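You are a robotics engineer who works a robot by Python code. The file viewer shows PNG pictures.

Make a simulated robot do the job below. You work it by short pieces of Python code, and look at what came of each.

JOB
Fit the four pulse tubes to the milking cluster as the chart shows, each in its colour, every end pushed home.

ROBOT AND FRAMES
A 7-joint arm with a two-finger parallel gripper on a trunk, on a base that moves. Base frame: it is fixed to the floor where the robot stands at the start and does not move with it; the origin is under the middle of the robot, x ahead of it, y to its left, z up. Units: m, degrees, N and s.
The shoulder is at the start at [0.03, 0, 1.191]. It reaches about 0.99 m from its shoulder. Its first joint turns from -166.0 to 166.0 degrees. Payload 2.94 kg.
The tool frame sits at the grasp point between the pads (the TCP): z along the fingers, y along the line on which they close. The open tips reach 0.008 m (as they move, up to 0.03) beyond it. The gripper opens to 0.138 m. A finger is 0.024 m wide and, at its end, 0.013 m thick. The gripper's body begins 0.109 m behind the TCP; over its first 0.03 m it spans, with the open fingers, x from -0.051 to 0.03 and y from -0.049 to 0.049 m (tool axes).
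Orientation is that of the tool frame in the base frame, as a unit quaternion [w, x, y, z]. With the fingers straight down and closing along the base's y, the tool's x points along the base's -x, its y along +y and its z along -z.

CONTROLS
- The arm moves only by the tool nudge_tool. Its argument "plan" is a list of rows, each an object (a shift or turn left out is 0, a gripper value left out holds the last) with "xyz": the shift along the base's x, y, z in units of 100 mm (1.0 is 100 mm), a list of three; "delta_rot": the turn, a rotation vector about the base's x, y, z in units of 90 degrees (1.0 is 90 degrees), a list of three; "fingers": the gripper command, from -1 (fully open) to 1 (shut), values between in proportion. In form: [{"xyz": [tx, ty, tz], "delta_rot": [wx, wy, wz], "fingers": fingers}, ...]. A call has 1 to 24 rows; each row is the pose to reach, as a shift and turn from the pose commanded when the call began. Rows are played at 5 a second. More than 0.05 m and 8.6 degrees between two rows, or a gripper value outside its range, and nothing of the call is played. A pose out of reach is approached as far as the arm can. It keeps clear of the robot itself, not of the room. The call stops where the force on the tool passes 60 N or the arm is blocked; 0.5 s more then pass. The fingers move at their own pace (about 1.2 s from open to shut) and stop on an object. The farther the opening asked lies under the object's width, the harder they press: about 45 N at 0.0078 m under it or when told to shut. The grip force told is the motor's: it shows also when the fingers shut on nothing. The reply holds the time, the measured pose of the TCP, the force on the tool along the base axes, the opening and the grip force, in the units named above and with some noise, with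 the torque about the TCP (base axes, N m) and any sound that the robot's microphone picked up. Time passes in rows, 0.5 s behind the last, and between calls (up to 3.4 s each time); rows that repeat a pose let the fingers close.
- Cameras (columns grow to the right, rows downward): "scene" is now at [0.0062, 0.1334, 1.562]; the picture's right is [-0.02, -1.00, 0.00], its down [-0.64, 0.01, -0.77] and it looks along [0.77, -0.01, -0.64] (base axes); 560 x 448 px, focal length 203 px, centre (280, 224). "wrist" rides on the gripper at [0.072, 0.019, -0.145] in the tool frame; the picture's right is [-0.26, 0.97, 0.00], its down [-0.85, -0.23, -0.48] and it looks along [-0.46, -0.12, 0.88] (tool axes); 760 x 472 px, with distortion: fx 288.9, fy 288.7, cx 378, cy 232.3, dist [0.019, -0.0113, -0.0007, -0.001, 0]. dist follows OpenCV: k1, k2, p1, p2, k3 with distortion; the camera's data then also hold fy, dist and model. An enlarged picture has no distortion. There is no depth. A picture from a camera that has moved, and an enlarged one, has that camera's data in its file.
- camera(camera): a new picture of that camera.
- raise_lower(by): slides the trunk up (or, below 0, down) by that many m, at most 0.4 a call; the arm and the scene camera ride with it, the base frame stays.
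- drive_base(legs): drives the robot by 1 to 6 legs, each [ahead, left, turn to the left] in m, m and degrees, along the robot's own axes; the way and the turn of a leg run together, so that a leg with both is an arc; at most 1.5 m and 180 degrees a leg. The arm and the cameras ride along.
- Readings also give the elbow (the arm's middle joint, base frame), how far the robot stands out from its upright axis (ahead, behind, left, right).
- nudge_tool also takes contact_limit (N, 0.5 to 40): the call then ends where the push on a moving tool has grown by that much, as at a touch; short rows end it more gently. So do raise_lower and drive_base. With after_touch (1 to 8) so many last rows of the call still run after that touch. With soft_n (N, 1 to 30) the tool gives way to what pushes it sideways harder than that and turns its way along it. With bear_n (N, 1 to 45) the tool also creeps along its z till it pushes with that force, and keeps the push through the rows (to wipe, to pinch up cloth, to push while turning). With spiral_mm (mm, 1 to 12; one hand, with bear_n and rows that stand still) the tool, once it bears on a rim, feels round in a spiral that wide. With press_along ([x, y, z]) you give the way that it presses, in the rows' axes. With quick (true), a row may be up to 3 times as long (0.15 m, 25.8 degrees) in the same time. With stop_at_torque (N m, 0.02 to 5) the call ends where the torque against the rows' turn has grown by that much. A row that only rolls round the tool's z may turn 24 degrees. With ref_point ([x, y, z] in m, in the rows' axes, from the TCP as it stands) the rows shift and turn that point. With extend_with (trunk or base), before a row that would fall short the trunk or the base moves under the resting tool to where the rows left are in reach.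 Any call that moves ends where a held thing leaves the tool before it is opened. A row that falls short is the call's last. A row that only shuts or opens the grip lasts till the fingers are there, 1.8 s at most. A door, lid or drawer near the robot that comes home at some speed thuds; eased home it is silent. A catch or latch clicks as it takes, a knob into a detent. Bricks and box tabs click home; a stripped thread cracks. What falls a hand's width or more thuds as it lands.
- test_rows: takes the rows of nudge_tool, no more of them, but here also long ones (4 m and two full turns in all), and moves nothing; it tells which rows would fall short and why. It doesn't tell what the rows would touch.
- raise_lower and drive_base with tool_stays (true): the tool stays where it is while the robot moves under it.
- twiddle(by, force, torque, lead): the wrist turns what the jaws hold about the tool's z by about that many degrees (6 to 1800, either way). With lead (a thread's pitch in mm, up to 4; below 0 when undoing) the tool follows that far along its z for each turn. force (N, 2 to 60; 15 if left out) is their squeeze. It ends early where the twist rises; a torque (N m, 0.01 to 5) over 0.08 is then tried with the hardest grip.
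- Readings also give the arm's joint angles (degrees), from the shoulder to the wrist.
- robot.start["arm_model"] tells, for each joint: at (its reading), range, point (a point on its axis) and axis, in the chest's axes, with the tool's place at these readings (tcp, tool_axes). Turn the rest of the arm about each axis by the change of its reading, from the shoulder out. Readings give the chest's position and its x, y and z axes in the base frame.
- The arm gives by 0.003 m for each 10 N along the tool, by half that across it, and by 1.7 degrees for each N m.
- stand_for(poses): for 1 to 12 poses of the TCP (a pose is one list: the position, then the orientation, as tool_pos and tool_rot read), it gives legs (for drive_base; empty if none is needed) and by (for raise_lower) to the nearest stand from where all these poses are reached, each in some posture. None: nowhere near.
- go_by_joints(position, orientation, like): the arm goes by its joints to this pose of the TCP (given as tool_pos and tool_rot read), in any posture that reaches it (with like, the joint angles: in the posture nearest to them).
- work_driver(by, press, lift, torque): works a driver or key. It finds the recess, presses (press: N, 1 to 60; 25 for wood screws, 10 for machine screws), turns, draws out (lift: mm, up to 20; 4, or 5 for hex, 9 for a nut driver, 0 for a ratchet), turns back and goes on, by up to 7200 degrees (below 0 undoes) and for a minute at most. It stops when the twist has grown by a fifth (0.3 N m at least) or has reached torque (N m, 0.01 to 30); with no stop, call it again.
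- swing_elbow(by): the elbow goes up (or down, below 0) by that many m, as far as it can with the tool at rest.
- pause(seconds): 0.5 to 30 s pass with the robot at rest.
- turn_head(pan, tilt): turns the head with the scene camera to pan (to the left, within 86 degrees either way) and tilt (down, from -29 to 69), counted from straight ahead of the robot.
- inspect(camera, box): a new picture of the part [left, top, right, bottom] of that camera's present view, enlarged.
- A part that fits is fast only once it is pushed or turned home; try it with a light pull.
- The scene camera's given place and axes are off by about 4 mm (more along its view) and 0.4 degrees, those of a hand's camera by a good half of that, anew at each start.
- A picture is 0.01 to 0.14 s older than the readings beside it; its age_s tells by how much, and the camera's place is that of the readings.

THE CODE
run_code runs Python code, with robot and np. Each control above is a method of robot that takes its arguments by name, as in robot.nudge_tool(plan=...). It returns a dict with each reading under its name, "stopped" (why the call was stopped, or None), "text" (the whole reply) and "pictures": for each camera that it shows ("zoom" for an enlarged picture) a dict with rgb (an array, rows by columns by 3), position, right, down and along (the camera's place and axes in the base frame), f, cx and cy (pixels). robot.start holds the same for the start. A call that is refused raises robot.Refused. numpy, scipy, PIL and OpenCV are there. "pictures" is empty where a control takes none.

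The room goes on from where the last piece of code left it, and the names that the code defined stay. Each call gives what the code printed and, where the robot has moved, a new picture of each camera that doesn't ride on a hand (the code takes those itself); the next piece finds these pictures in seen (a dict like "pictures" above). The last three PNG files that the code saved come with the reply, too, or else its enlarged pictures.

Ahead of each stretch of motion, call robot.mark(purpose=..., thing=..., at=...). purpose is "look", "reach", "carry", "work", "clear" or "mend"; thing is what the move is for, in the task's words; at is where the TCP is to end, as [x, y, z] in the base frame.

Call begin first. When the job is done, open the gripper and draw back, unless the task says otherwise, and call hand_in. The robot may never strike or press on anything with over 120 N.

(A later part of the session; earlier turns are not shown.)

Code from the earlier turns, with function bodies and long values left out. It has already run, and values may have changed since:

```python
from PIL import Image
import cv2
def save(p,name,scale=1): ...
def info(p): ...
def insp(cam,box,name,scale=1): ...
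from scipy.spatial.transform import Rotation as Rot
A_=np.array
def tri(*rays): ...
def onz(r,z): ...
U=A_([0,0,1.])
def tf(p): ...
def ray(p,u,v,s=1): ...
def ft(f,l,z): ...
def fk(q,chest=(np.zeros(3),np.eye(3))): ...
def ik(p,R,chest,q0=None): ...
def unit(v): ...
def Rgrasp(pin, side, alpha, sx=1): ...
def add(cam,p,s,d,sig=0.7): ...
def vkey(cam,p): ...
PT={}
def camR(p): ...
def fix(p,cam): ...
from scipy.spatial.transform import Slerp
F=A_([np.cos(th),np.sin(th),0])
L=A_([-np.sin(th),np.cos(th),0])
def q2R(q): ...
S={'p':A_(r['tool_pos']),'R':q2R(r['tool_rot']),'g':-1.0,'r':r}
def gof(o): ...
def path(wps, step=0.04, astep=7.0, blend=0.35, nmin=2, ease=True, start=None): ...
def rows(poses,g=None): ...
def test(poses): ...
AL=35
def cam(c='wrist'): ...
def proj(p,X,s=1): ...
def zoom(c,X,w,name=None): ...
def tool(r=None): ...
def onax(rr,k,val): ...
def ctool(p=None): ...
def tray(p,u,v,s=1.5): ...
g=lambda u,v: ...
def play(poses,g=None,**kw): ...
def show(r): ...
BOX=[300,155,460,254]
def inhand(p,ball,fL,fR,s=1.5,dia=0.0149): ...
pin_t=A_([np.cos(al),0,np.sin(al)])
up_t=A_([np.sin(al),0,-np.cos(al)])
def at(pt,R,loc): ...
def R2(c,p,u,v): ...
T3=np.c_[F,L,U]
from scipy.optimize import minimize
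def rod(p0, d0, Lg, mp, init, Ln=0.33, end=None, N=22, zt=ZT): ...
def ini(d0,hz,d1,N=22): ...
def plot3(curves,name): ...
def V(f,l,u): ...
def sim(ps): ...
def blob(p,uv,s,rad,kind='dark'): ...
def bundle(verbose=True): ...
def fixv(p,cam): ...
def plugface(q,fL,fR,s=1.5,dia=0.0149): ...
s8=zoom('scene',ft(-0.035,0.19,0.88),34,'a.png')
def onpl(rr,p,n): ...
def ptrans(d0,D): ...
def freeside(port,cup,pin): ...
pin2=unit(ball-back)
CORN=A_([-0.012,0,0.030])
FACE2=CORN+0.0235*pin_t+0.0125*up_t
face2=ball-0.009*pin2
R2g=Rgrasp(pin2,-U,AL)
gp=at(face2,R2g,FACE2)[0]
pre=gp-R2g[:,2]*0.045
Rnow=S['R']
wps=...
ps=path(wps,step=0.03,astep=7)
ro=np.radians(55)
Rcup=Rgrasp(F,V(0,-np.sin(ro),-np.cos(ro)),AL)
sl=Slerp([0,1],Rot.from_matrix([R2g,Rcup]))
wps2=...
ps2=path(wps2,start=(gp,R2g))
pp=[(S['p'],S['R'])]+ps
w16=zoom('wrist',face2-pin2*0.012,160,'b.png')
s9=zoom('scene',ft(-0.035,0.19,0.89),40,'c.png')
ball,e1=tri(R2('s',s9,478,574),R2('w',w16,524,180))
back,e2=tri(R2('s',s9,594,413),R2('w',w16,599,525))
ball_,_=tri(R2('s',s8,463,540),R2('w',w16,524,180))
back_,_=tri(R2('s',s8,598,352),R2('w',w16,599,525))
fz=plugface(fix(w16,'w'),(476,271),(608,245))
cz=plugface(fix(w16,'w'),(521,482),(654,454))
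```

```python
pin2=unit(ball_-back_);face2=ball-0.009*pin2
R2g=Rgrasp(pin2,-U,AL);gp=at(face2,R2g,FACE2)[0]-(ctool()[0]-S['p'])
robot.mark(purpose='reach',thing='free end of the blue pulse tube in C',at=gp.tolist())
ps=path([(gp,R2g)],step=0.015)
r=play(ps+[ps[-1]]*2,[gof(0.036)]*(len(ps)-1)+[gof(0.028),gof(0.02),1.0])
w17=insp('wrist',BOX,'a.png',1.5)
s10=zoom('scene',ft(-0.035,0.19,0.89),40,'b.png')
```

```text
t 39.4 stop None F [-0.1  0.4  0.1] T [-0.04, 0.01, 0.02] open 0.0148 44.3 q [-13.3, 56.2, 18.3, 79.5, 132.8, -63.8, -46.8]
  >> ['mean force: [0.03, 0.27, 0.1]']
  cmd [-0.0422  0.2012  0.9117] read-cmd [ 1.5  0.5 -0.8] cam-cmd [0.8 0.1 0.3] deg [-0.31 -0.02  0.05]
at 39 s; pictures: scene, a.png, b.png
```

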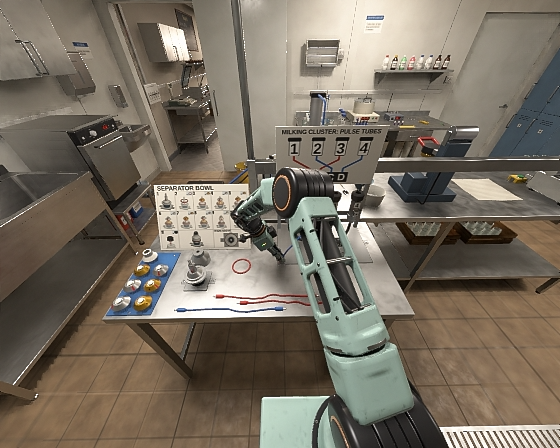

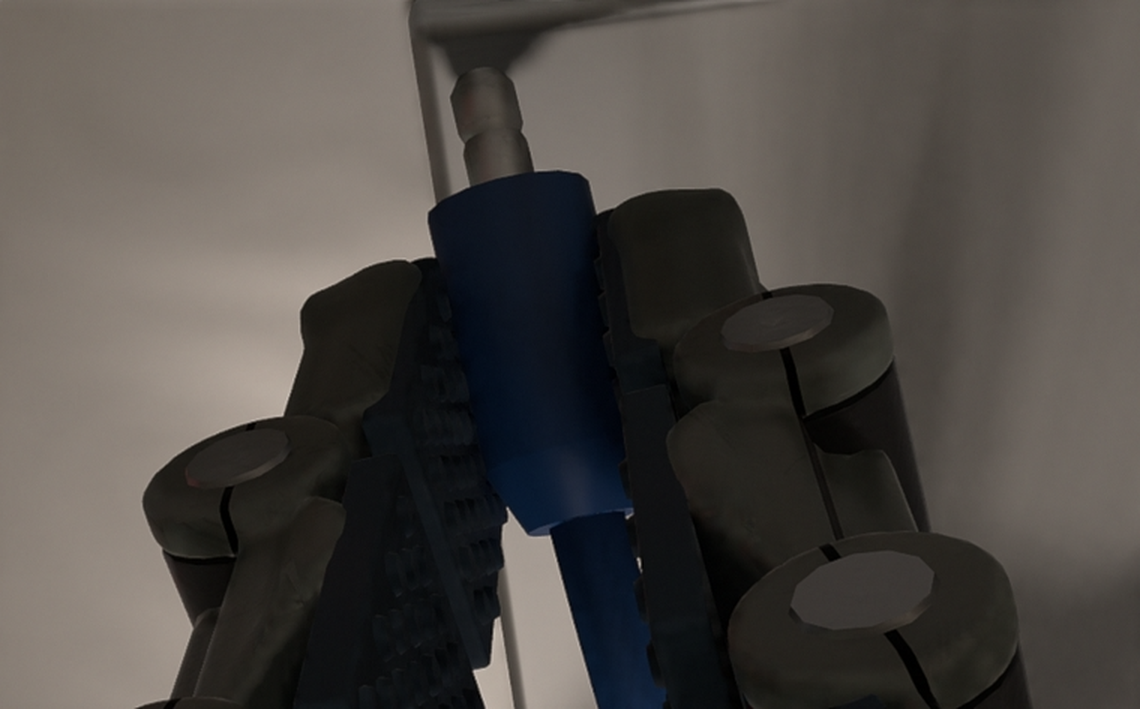

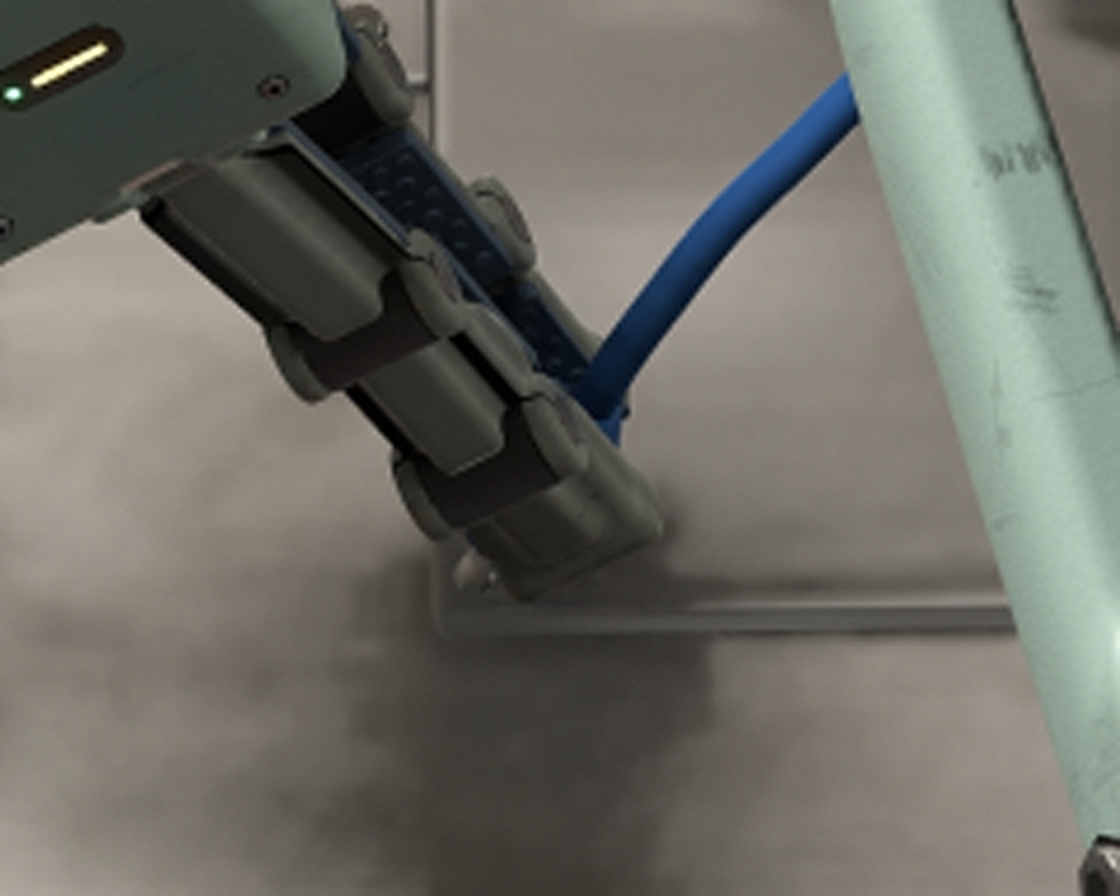

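```python
fa=inhand(w17,(486,101),(428,213),(588,178),dia=0.01485);print(FACE2*1000, R2g.T@(face2-ctool()[0])*1000)
sl=Slerp([0,1],Rot.from_matrix([R2g,Rcup]))
wps2=[at(ft(-0.035,0.2,0.97),sl(0.3).as_matrix(),FACE2),at(ft(0.05,0.10,1.015),sl(0.85).as_matrix(),FACE2),at(PT['2']-0.022*F,Rcup,FACE2)]
robot.mark(purpose='carry',thing='blue pulse tube from C to cup 2',at=wps2[-1][0].tolist())
r=play(path(wps2,step=0.025,astep=6.5))
save(cam(),'a.png',1.5)
BOX2=[300,135,460,234]
w18=insp('wrist',BOX2,'b.png',1.5)
s11=zoom('scene',PT['2'],60,'c.png')
```

```text
face [14.9797 -0.2181 32.6417] ball on y=0 [23.192   0.     35.1942]
[14.4198  0.     33.2396] [14.623   0.1121 33.4782]
t 43.3 stop None F [-1.1  0.8  0.4] T [0.01, 0.02, -0.02] open 0.0148 45.0 q [-29.7, 49.3, -14.8, 94.8, 99.5, -46.8, 67.8]
  cmd [0.0595 0.0659 1.0195] read-cmd [ 0.1  0.2 -0.9] cam-cmd [ 0.1 -0.3 -0.4] deg [-0.13  0.09  0.12]
at 43 s; pictures: scene, a.png, b.png, c.png
```

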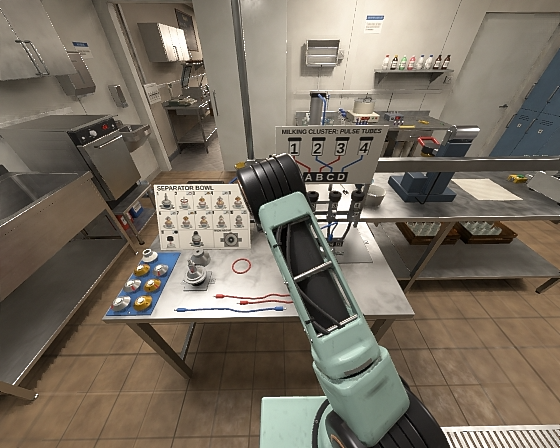

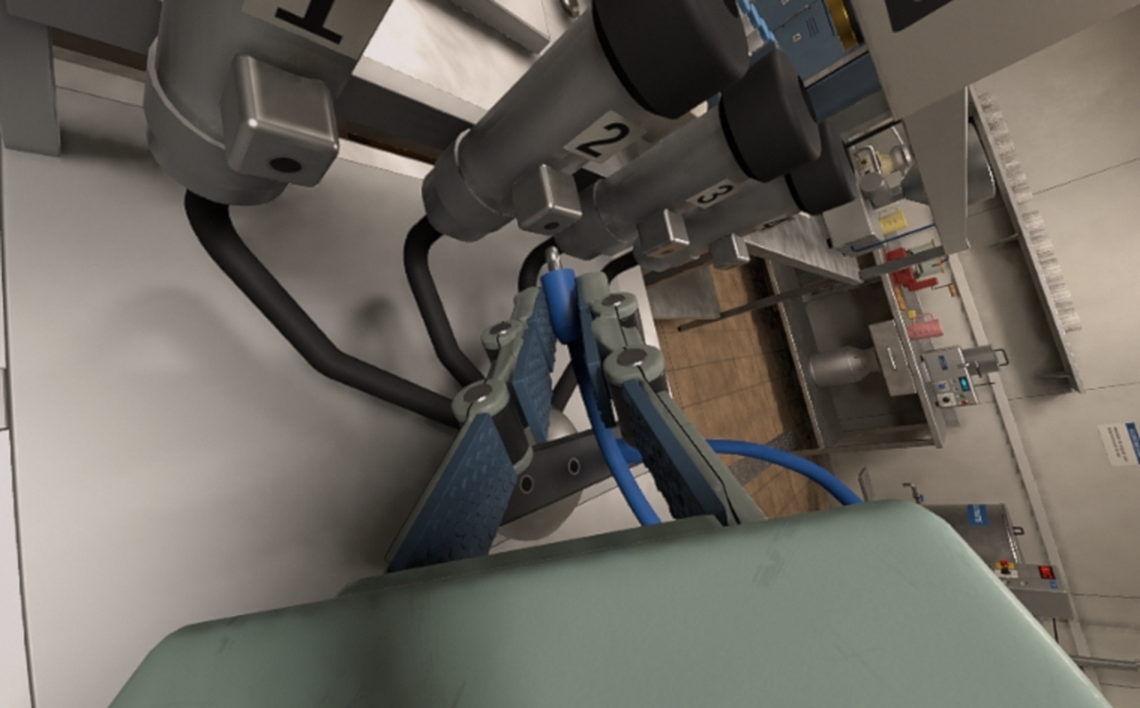

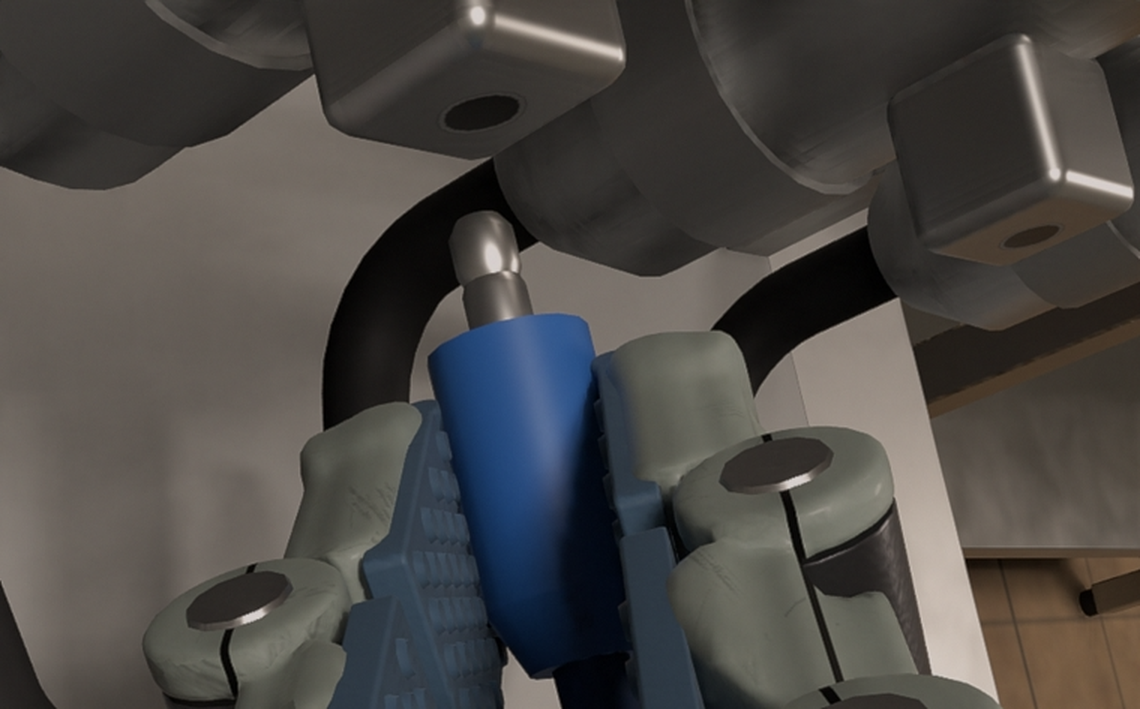

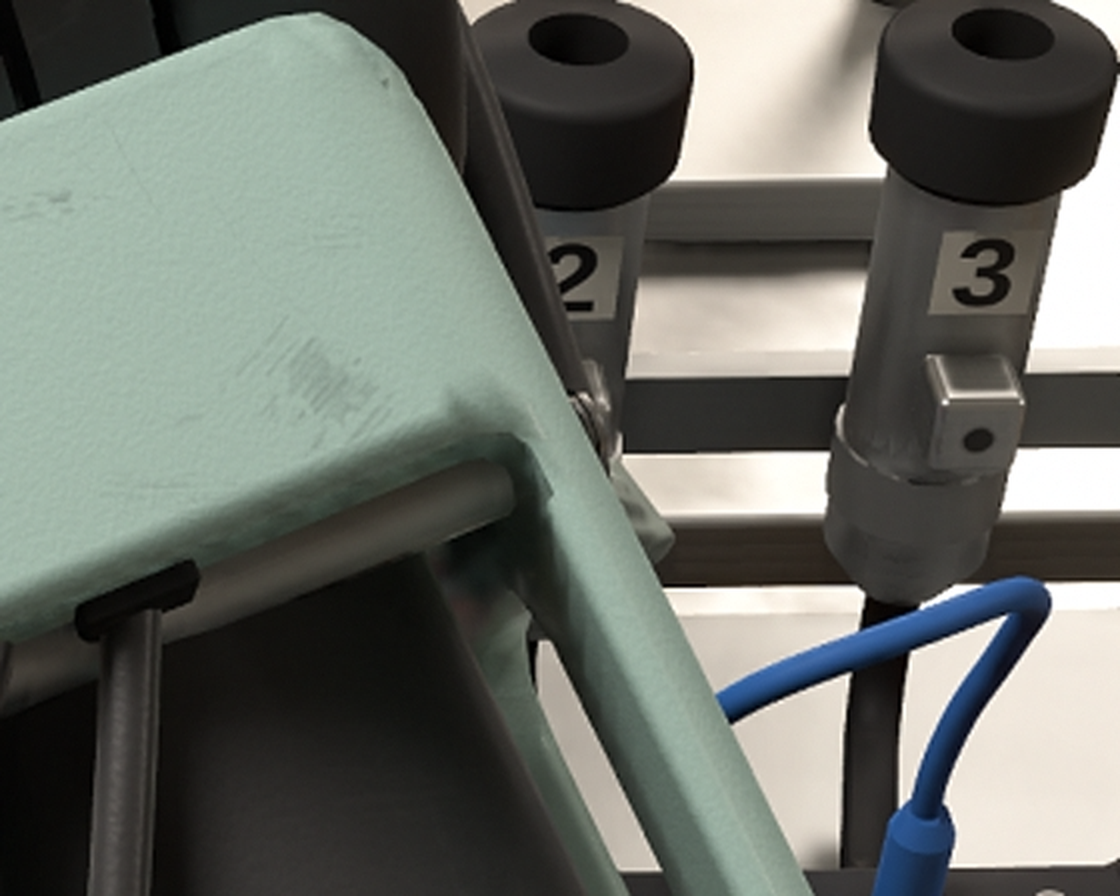

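```python
def ports(names,draw='a.png'):
    tiles=[];out={}
    for n in names:
        z=zoom('wrist',PT[n],130);q=fix(z,'w');uv=proj(q,PT[n]);nrm=U if n in 'ABCD' else F
        e1=L;e2=np.cross(nrm,L);g=cv2.GaussianBlur(z['rgb'].astype(np.float32).mean(2),(0,0),0.8);lg=np.log(g+8)
        a=np.linspace(0,2*np.pi,48,endpoint=False);circ=lambda rr:proj(q,PT[n]+rr*(np.outer(np.cos(a),e1)+np.outer(np.sin(a),e2)))
        from scipy.ndimage import map_coordinates as mc
        cs=[circ(x) for x in ((0.0031,0.0039,0.0048) if n in 'ABCD' else (0.0032,0.0039))]
        def sc(d):
            v=[mc(lg,[c[:,1]+d[1]-0.5,c[:,0]+d[0]-0.5],order=1,mode='nearest') for c in cs]
            s=np.minimum(v[1]-v[0],v[1]-v[2]) if len(v)==3 else v[1]-v[0]
            return np.tanh(s/0.6).mean()
        rad=int(0.004*q['f']/((PT[n]-q['position'])@q['along']))
        best=max(((sc((i,j)),i,j) for i in range(-rad,rad+1,2) for j in range(-rad,rad+1,1)))
        s=minimize(lambda d:-sc(d),best[1:],method='Nelder-Mead',options={'initial_simplex':A_(best[1:])+A_([[0,0],[1,0],[0,1]])});d=s.x
        im=np.ascontiguousarray(np.clip(z['rgb']*1.5,0,255).astype(np.uint8))
        for c in cs[1][::4]+d: im[int(np.clip(c[1],0,im.shape[0]-1)),int(np.clip(c[0],0,im.shape[1]-1))]=(0,255,0)
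        c=uv+d;tiles.append(Image.fromarray(im).crop((int(c[0])-75,int(c[1])-75,int(c[0])+75,int(c[1])+75)).resize((300,300)))
        out[n]=(z,c,-s.fun);print(n,d.round(1),round(-s.fun,2))
    if draw: Image.fromarray(np.hstack([np.array(t) for t in tiles])).save(draw)
    return out
o=ports('123AB')
w18=insp('wrist',BOX2,'b.png',1.5)
```

```text
1 [19.2 -3.3] 0.88
2 [15.  -0.8] 0.82
3 [11.7  0. ] 0.44
A [14.4  1.9] 0.83
B [13.3  1.8] 0.92
at 43 s; pictures: a.png, b.png
```

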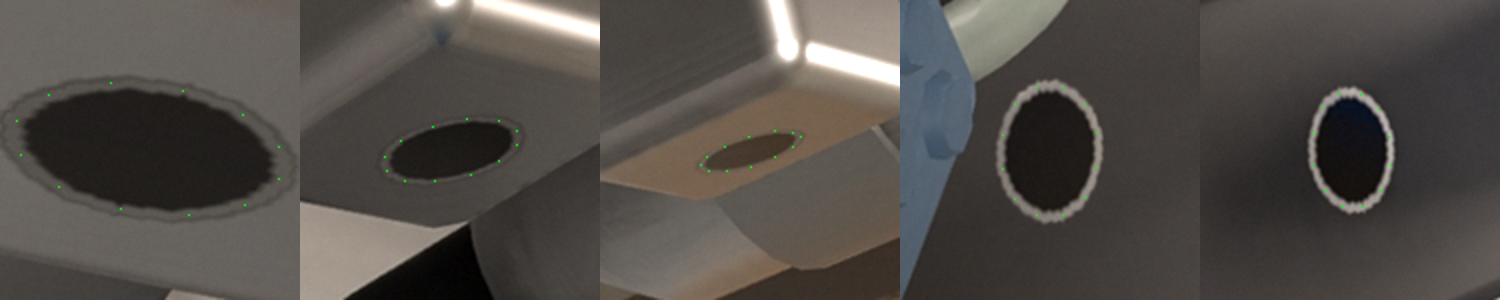

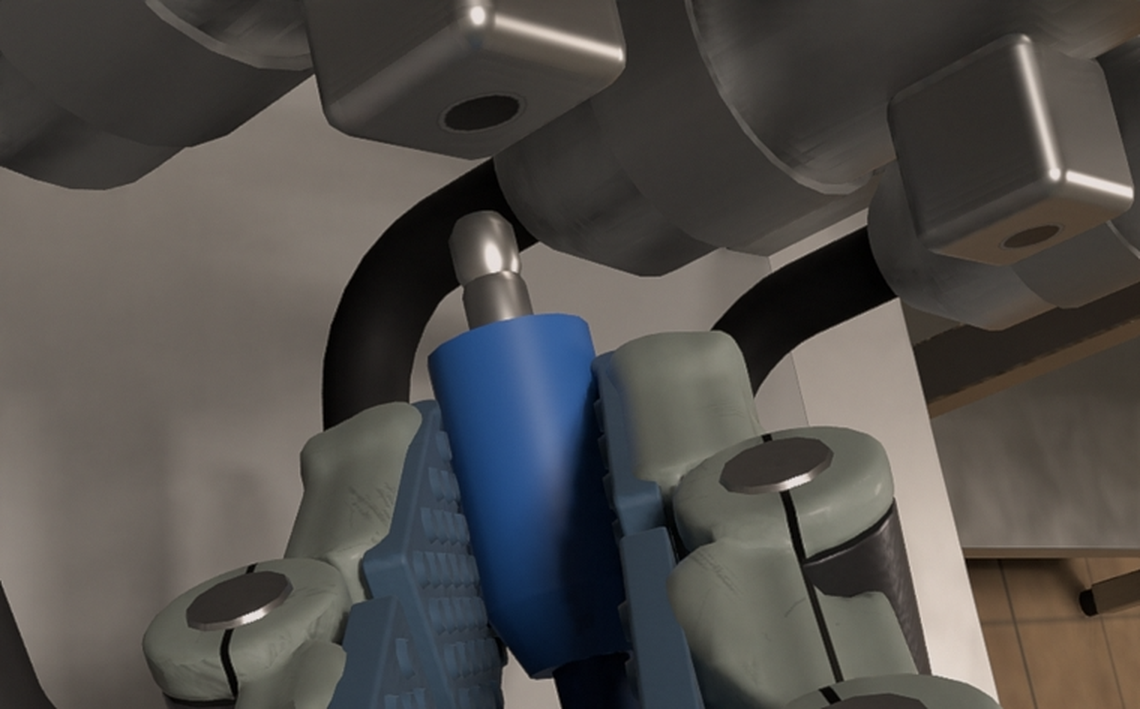

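```python
def useports(o,thr=0.35):
    for n,(z,c,s) in o.items():
        if s>thr: add('w',z,1,{n:tuple(c)},0.6)
    bundle(False)
def offset(w,port,ball,fL,fR,dia=0.01484):
    q=fixv(w,'w');fw=plugface(q,fL,fR,dia=dia);ax=-U if port in 'ABCD' else F
    o,d=ray(q,*ball,1.5);ap=unit(d-(d@ax)*ax);b=o+d*((fw-o)@ap)/(d@ap)
    e=b-PT[port];e=e-(e@ax)*ax+((fw-PT[port])@ax)*ax
    print('face-port',(T3.T@(fw-PT[port])*1000).round(2),'ball-port',(T3.T@(b-PT[port])*1000).round(2),'along view',round(e@ap*1000,2))
    return e
useports(o);e=offset(w18,'2',(484,244),(428,356),(588,321))
for n in 'A2': print(tf(PT[n]))
```

```text
s [ 3.4 -0.3  3.6] [ 0.08 -0.25 -0.01]
w [ 0.1  0.4 -2.4] [-0.11  0.03  0.08]
rms 0.26 max 1.07 cost 37.9 172
face-port [-21.34   1.29  -1.72] ball-port [-12.17   1.47  -1.92] along view 0.16
[0.0025 0.0515 0.9595]
[0.1123 0.0502 1.0091]
at 43 s; pictures: none, as the robot has not moved
```

```python
home=S['p']-e
robot.mark(purpose='work',thing='blue pulse tube into cup 2',at=home.tolist())
r=play([(home-F*h,Rcup) for h in (0.018,0.015,0.013,0.0112,0.0095)])
w19=insp('wrist',BOX2,'a.png',1.5)
```

```text
t 44.4 stop None F [0.7 0.5 0.3] T [-0.02, 0.04, -0.06] open 0.0148 44.5 q [-28.6, 50.3, -14.4, 92.3, 100.3, -46.9, 65.8]
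  cmd [0.0713 0.0644 1.0215] read-cmd [-0.6 -0.9 -0.4] cam-cmd [ 0.9 -0.6 -0.3] deg [-0.15 -0.01  0.02]
at 44 s; pictures: scene, a.png
```

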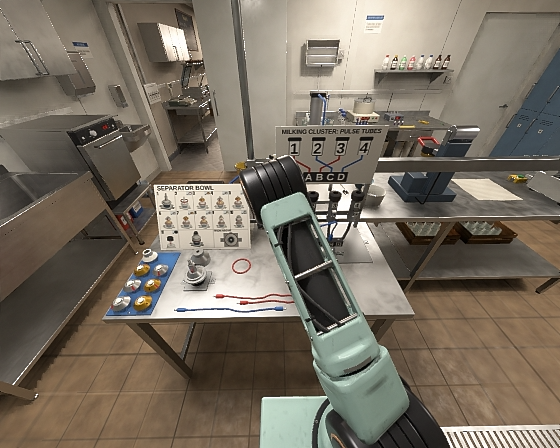

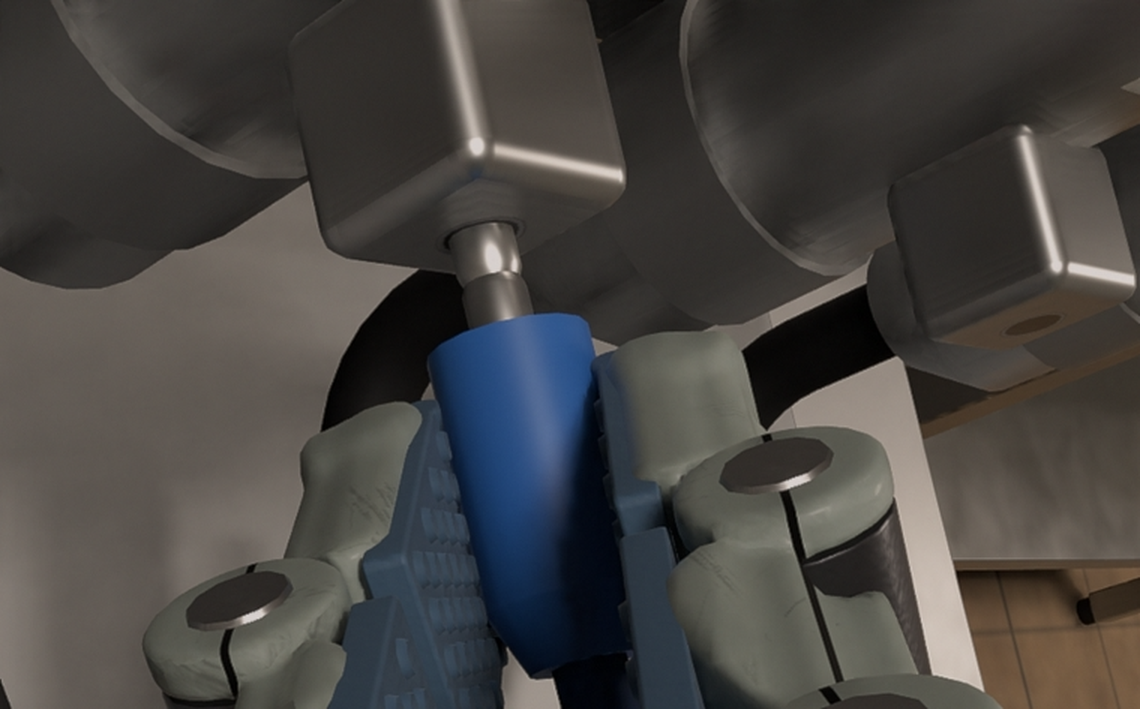

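```python
r=play([(home-F*h,Rcup) for h in (0.0075,0.0055,0.0035,0.0015,-0.0003,-0.0018,-0.003,-0.003)],contact_limit=25)
w20=insp('wrist',BOX2,'a.png',1.5)
```

```text
t 46.2 stop None F [-10.8   0.8   1.2] T [-0.06, 0.11, -0.24] open 0.0148 45.0 q [-28.5, 51.4, -14.9, 89.8, 102.6, -46.7, 63.3]
  cmd [0.0838 0.0644 1.0215] read-cmd [-5.5 -0.6 -0.8] cam-cmd [-6.4 -0.5 -1.6] deg [-0.11  0.47 -0.33]
at 46 s; pictures: scene, a.png
```

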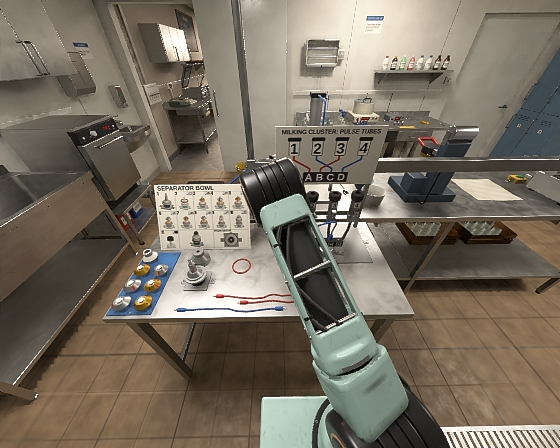

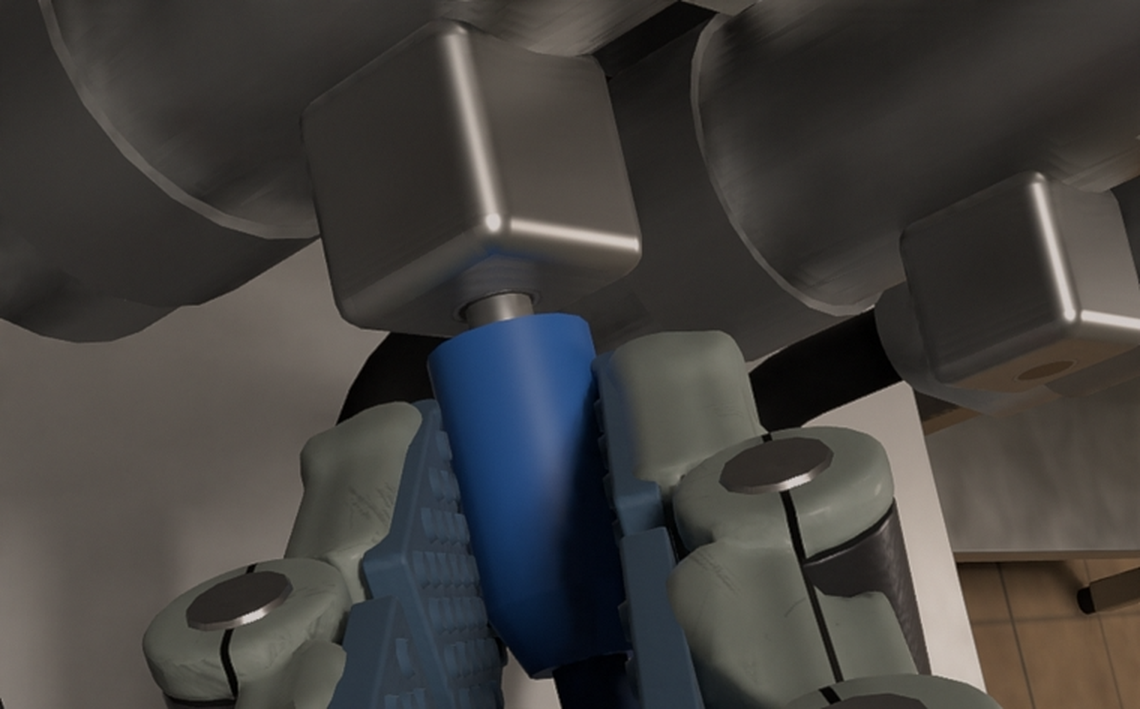

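```python
r=play([(home+F*h,Rcup) for h in (0.0045,0.006,0.0075,0.0085)],contact_limit=14)
w20=insp('wrist',BOX2,'a.png',1.5)
```

```text
t 47.3 stop None F [-15.7   0.1   0.2] T [-0.03, 0.12, -0.29] open 0.0148 45.0 q [-28.1, 52.0, -14.6, 88.5, 103.2, -47.0, 62.3]
  >> ['heard: snap']
  cmd [0.0893 0.0644 1.0215] read-cmd [-7.9  0.3 -1.8] cam-cmd [-7.5 -0.3 -1.6] deg [-0.17  0.49 -0.43]
at 47 s; pictures: scene, a.png
```

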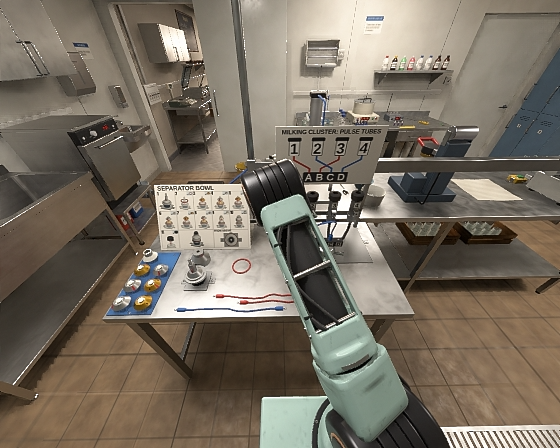

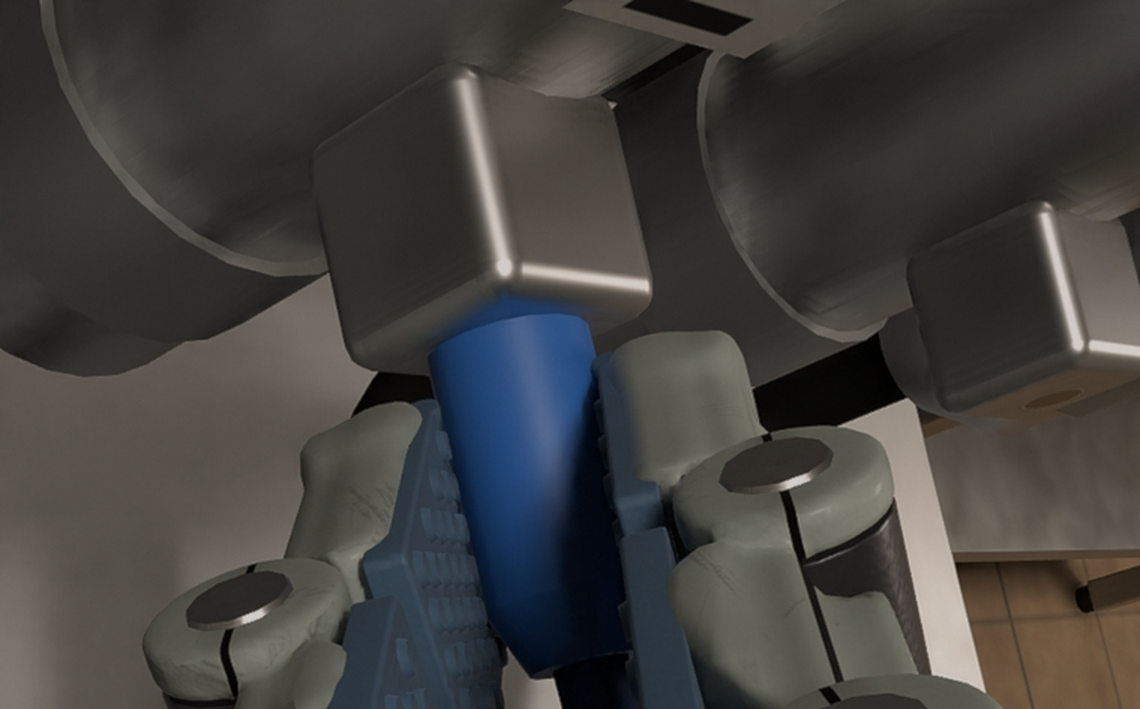

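```python
robot.mark(purpose='work',thing='blue pulse tube in cup 2, light pull',at=(home-F*0.0012).tolist())
r=play([(home+F*h,Rcup) for h in (0.003,-0.0002,-0.0012,-0.0012,-0.0012)])
w20=insp('wrist',BOX2,'a.png',1.5)
```

```text
t 48.4 stop None F [ 4.3  0.7 -0.7] T [-0.02, -0.02, -0.01] open 0.0148 44.5 q [-28.6, 51.3, -15.2, 90.2, 101.5, -46.0, 64.2]
  >> ['mean force: [3.5, 1.24, -0.15]']
  cmd [0.0796 0.0644 1.0215] read-cmd [ 1.7 -0.3 -2.5] cam-cmd [ 1.8 -0.5 -2.3] deg [-0.02  0.    0.3 ]
at 48 s; pictures: scene, a.png
```

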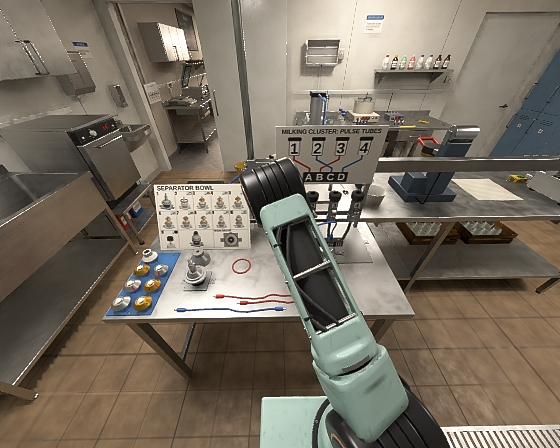

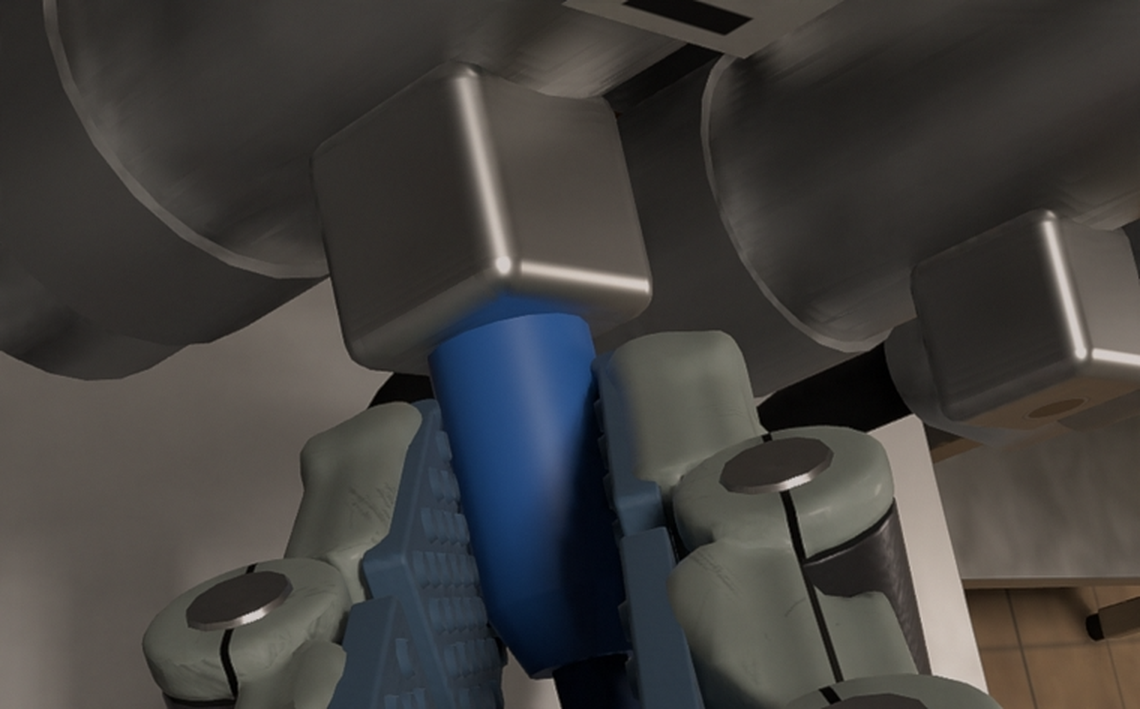

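```python
ZP=PT['r2L'][2];ZT=ZP-0.0075;print(ZP)
def Rzx(z,x): z=unit(z);x=unit(x-(x@z)*z);return np.c_[x,np.cross(z,x),z]
FACE1=CORN+0.0235*pin_t+0.0063*up_t
RgL=Rgrasp(L,-U,AL)
gp=at(PT['r2L']-L*0.009,RgL,FACE1)[0];hover=gp+U*0.03-L*0.008
Rn=S['R']
wps=[(S['p']-Rn[:,2]*0.045,Rn),(ft(-0.01,0.25,1.07),Rzx(V(0.75,0.15,-0.62),V(0.1,0.95,0.3))),(ft(-0.13,0.36,0.99),Rzx(V(0.25,0.35,-0.9),V(0,0.9,0.4))),(hover,RgL)]
ps=path(wps,step=0.035,astep=7);print(len(ps));sim(ps[::2]+ps[-1:]);test(ps)
```

```text
0.8667890400433763
21
[-30.  50. -15.  92. 102. -47.  64.] 0.0
[-33.  44. -14.  98. 100. -46.  65.] 0.0
[-34.  38. -14. 108.  87. -38.  70.] 0.0
[-33.  32. -12. 115.  71. -31.  75.] 0.0
[-27.  27.  -6. 120.  52. -25.  82.] 0.0
[-16.  24.   5. 122.  34. -19.  88.] 0.0
[-14.  23.   8. 121.  32.  -7.  87.] 0.0
[-18.  24.   6. 118.  31.   6.  89.] 0.0
[-16.  29.  11. 115.  33.  16.  88.] 0.0
[ -2.  38.  27. 116.  39.  16.  76.] 0.0
[  4.  45.  33. 116.  40.  16.  70.] 0.0
[  4.  45.  33. 116.  40.  16.  70.] 0.0
every row is in reach
at 48 s; pictures: scene
```

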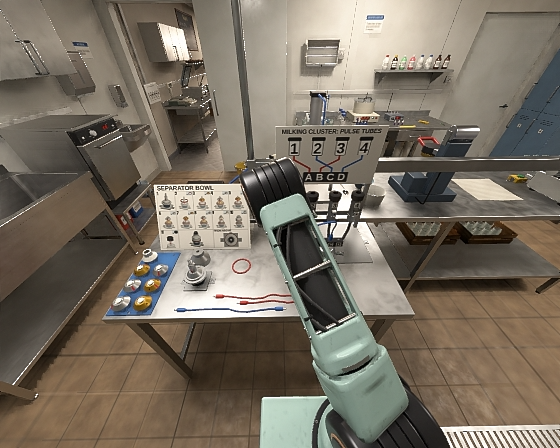

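```python
robot.mark(purpose='reach',thing='red pulse tube',at=hover.tolist())
pp=[(S['p'],S['R'])]+ps
r=play(pp,gof(0.028))
save(cam(),'a.png',1.5)
w21=zoom('wrist',PT['r2L']-L*0.02,160,'b.png')
s12=zoom('scene',ft(0,0.03,1.02),80,'c.png')
```

```text
t 54.1 stop None F [-0.7 -0.   0. ] T [-0.02, -0.01, -0.02] open 0.0285 0.1 q [6.5, 46.5, 36.4, 115.8, 32.4, 14.4, 76.4]
  cmd [-0.1989  0.404   0.9219] read-cmd [-1.2  0.7 -2. ] cam-cmd [ 1.  -0.9 -2.5] deg [ 0.05 -0.16  0.21]
at 54 s; pictures: scene, a.png, b.png, c.png
```

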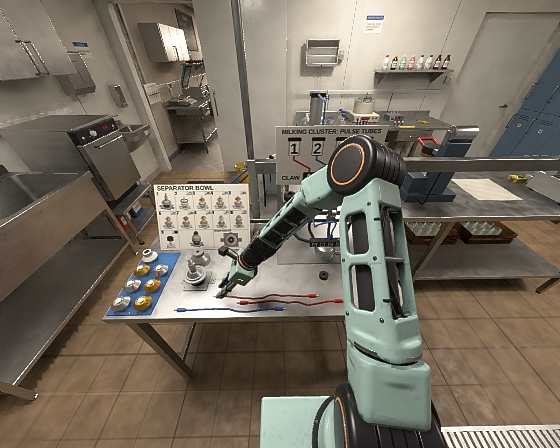

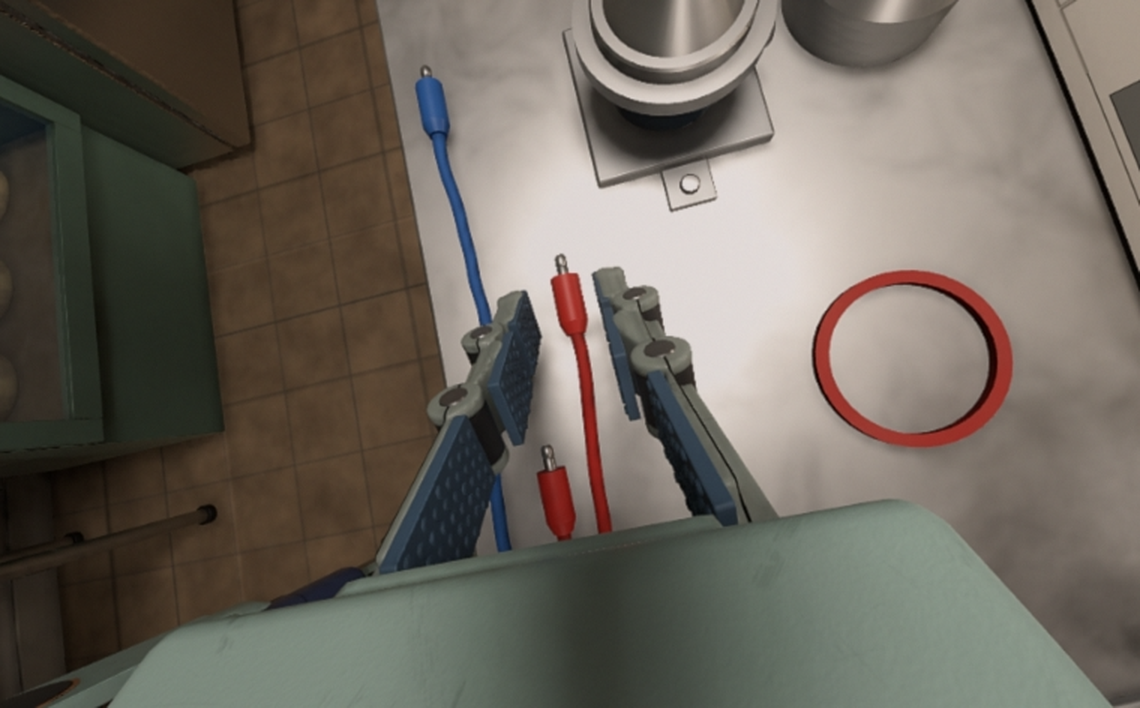

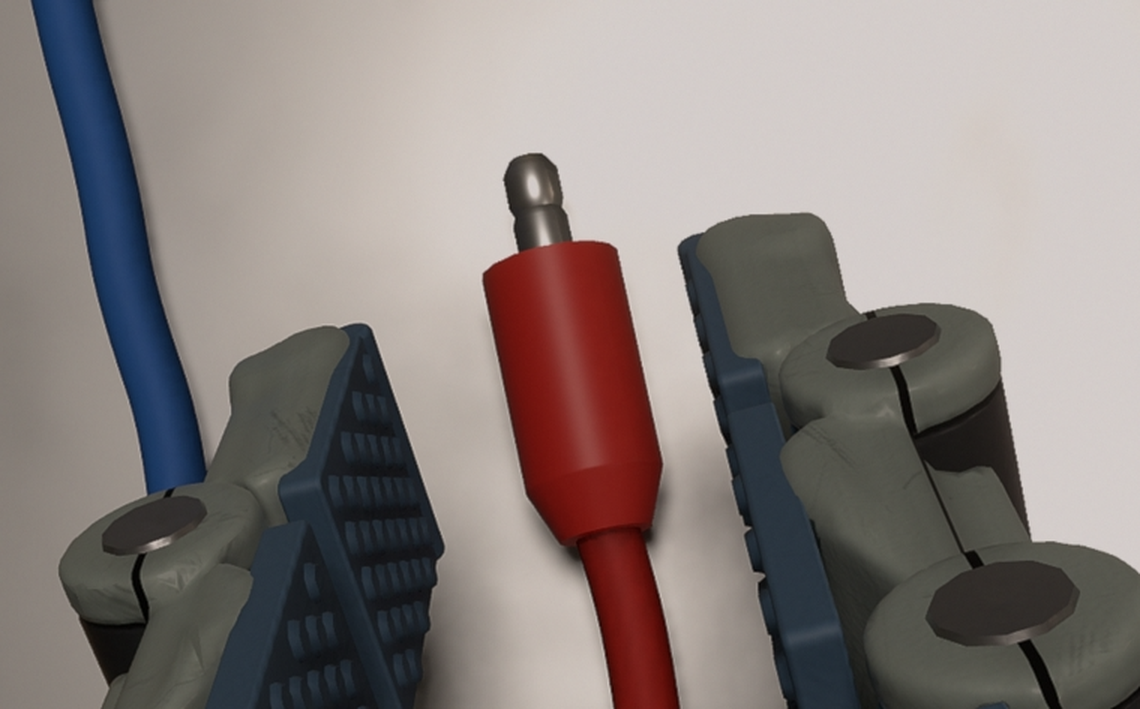

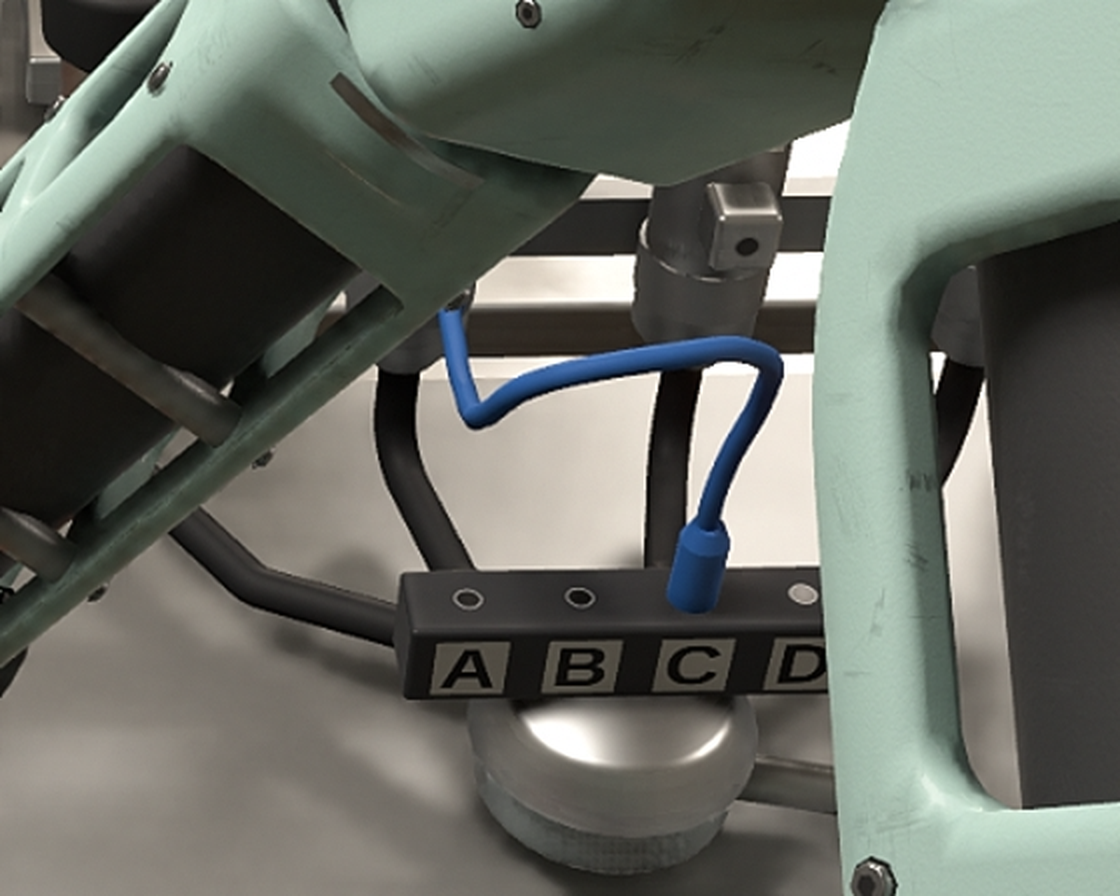

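```python
w22=zoom('wrist',PT['b1L'],130,'a.png');w23=zoom('wrist',PT['r1L'],130,'b.png')
q=fix(w21,'w');fw=plugface(q,(483,276),(617,250),dia=0.01484);print(tf(fw),tf(plugface(q,(527,494),(662,465),dia=0.01484)))
print(tf(onz(ray(q,532,182,1.5),ZP)),tf(onz(ray(q,550,263,1.5),ZP)),tf(onz(ray(q,594.5,479.5,1.5),ZP)))
print(proj(fix(w22,'w'),PT['b1L'],1.5),proj(fix(w23,'w'),PT['r1L'],1.5))
```

```text
[-0.1991  0.4426  0.8648] [-0.1995  0.4183  0.8643]
[-0.1989  0.4512  0.8668] [-0.1989  0.442   0.8668] [-0.1993  0.4178  0.8668]
[571.1181 356.4418] [572.628  355.9738]
at 54 s; pictures: a.png, b.png
```

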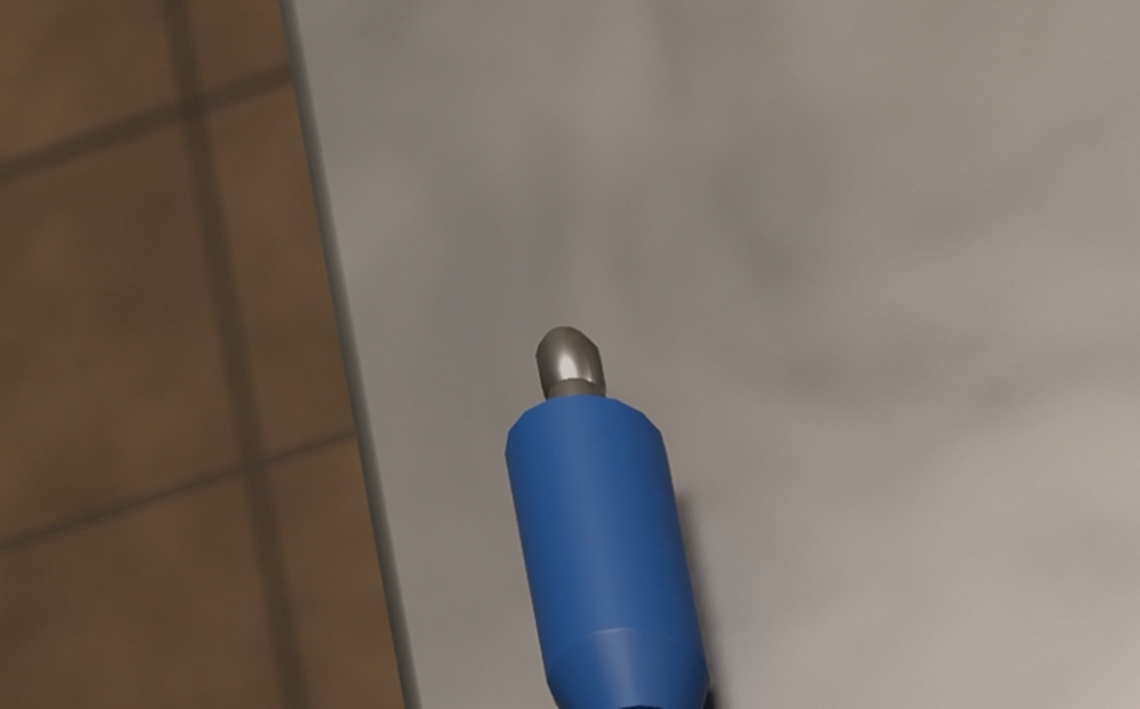

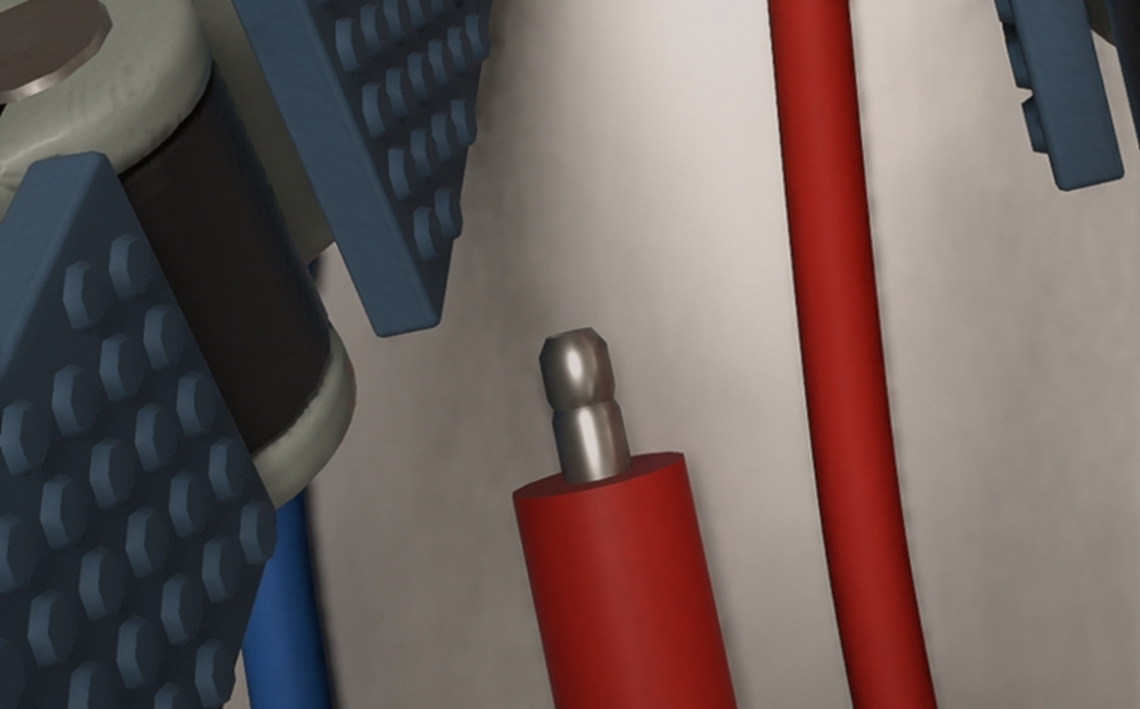

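```python
add('w',w21,1.5,{'r2L':(532,182)},2);add('w',w22,1.5,{'b1L':(570,364)},2.5);add('w',w23,1.5,{'r1L':(577,365)},2)
bundle(False)
def vtool(p):
    # tool pose from this view's solved camera pose
    q=fixv(p,'w');q0=fix(p,'w');t,R=ctool(p);dR=camR(q)@camR(q0).T
    return q['position']+dR@(t-q0['position']),dR@R
t,Rv=vtool(w21);print((tf(t)-tf(S['p']))*1000)
fw=onz(ray(fixv(w21,'w'),550,263,1.5),PT['r2L'][2]);print(tf(fw),tf(plugface(fixv(w21,'w'),(483,276),(617,250),dia=0.01484)))
gp=S['p']+fw-(t+Rv@FACE1);print(tf(gp))
assert abs(gp[2]-0.8925)<0.003
robot.mark(purpose='reach',thing='red pulse tube',at=gp.tolist())
ps=path([(gp,RgL)],step=0.012)
r=play(ps+[ps[-1]]*2,[gof(0.028)]*(len(ps)+1)+[1.0])
w24=insp('wrist',BOX2,'a.png',1.5)
```

```text
s [ 3.5 -0.2  3.8] [ 0.08 -0.26 -0.02]
w [-0.   0.3 -2.2] [-0.11  0.03  0.08]
rms 0.26 max 1.07 cost 38.4 178
[ 1.0295 -0.5482 -2.5397]
[-0.1989  0.4425  0.8667] [-0.1991  0.4431  0.8645]
[-0.2     0.4122  0.8944]
t 56.0 stop None F [-0.7  0.1  1. ] T [0.01, 0.0, 0.01] open 0.015 44.7 q [5.4, 51.1, 36.1, 114.3, 32.1, 11.5, 75.0]
  >> ['mean force: [-0.2, -0.39, -0.15]']
  cmd [-0.2     0.4122  0.8944] read-cmd [ 1.3  1.  -1.6] cam-cmd [ 1.3  0.5 -1.8] deg [-0.01 -0.16  0.23]
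at 56 s; pictures: scene, a.png
```

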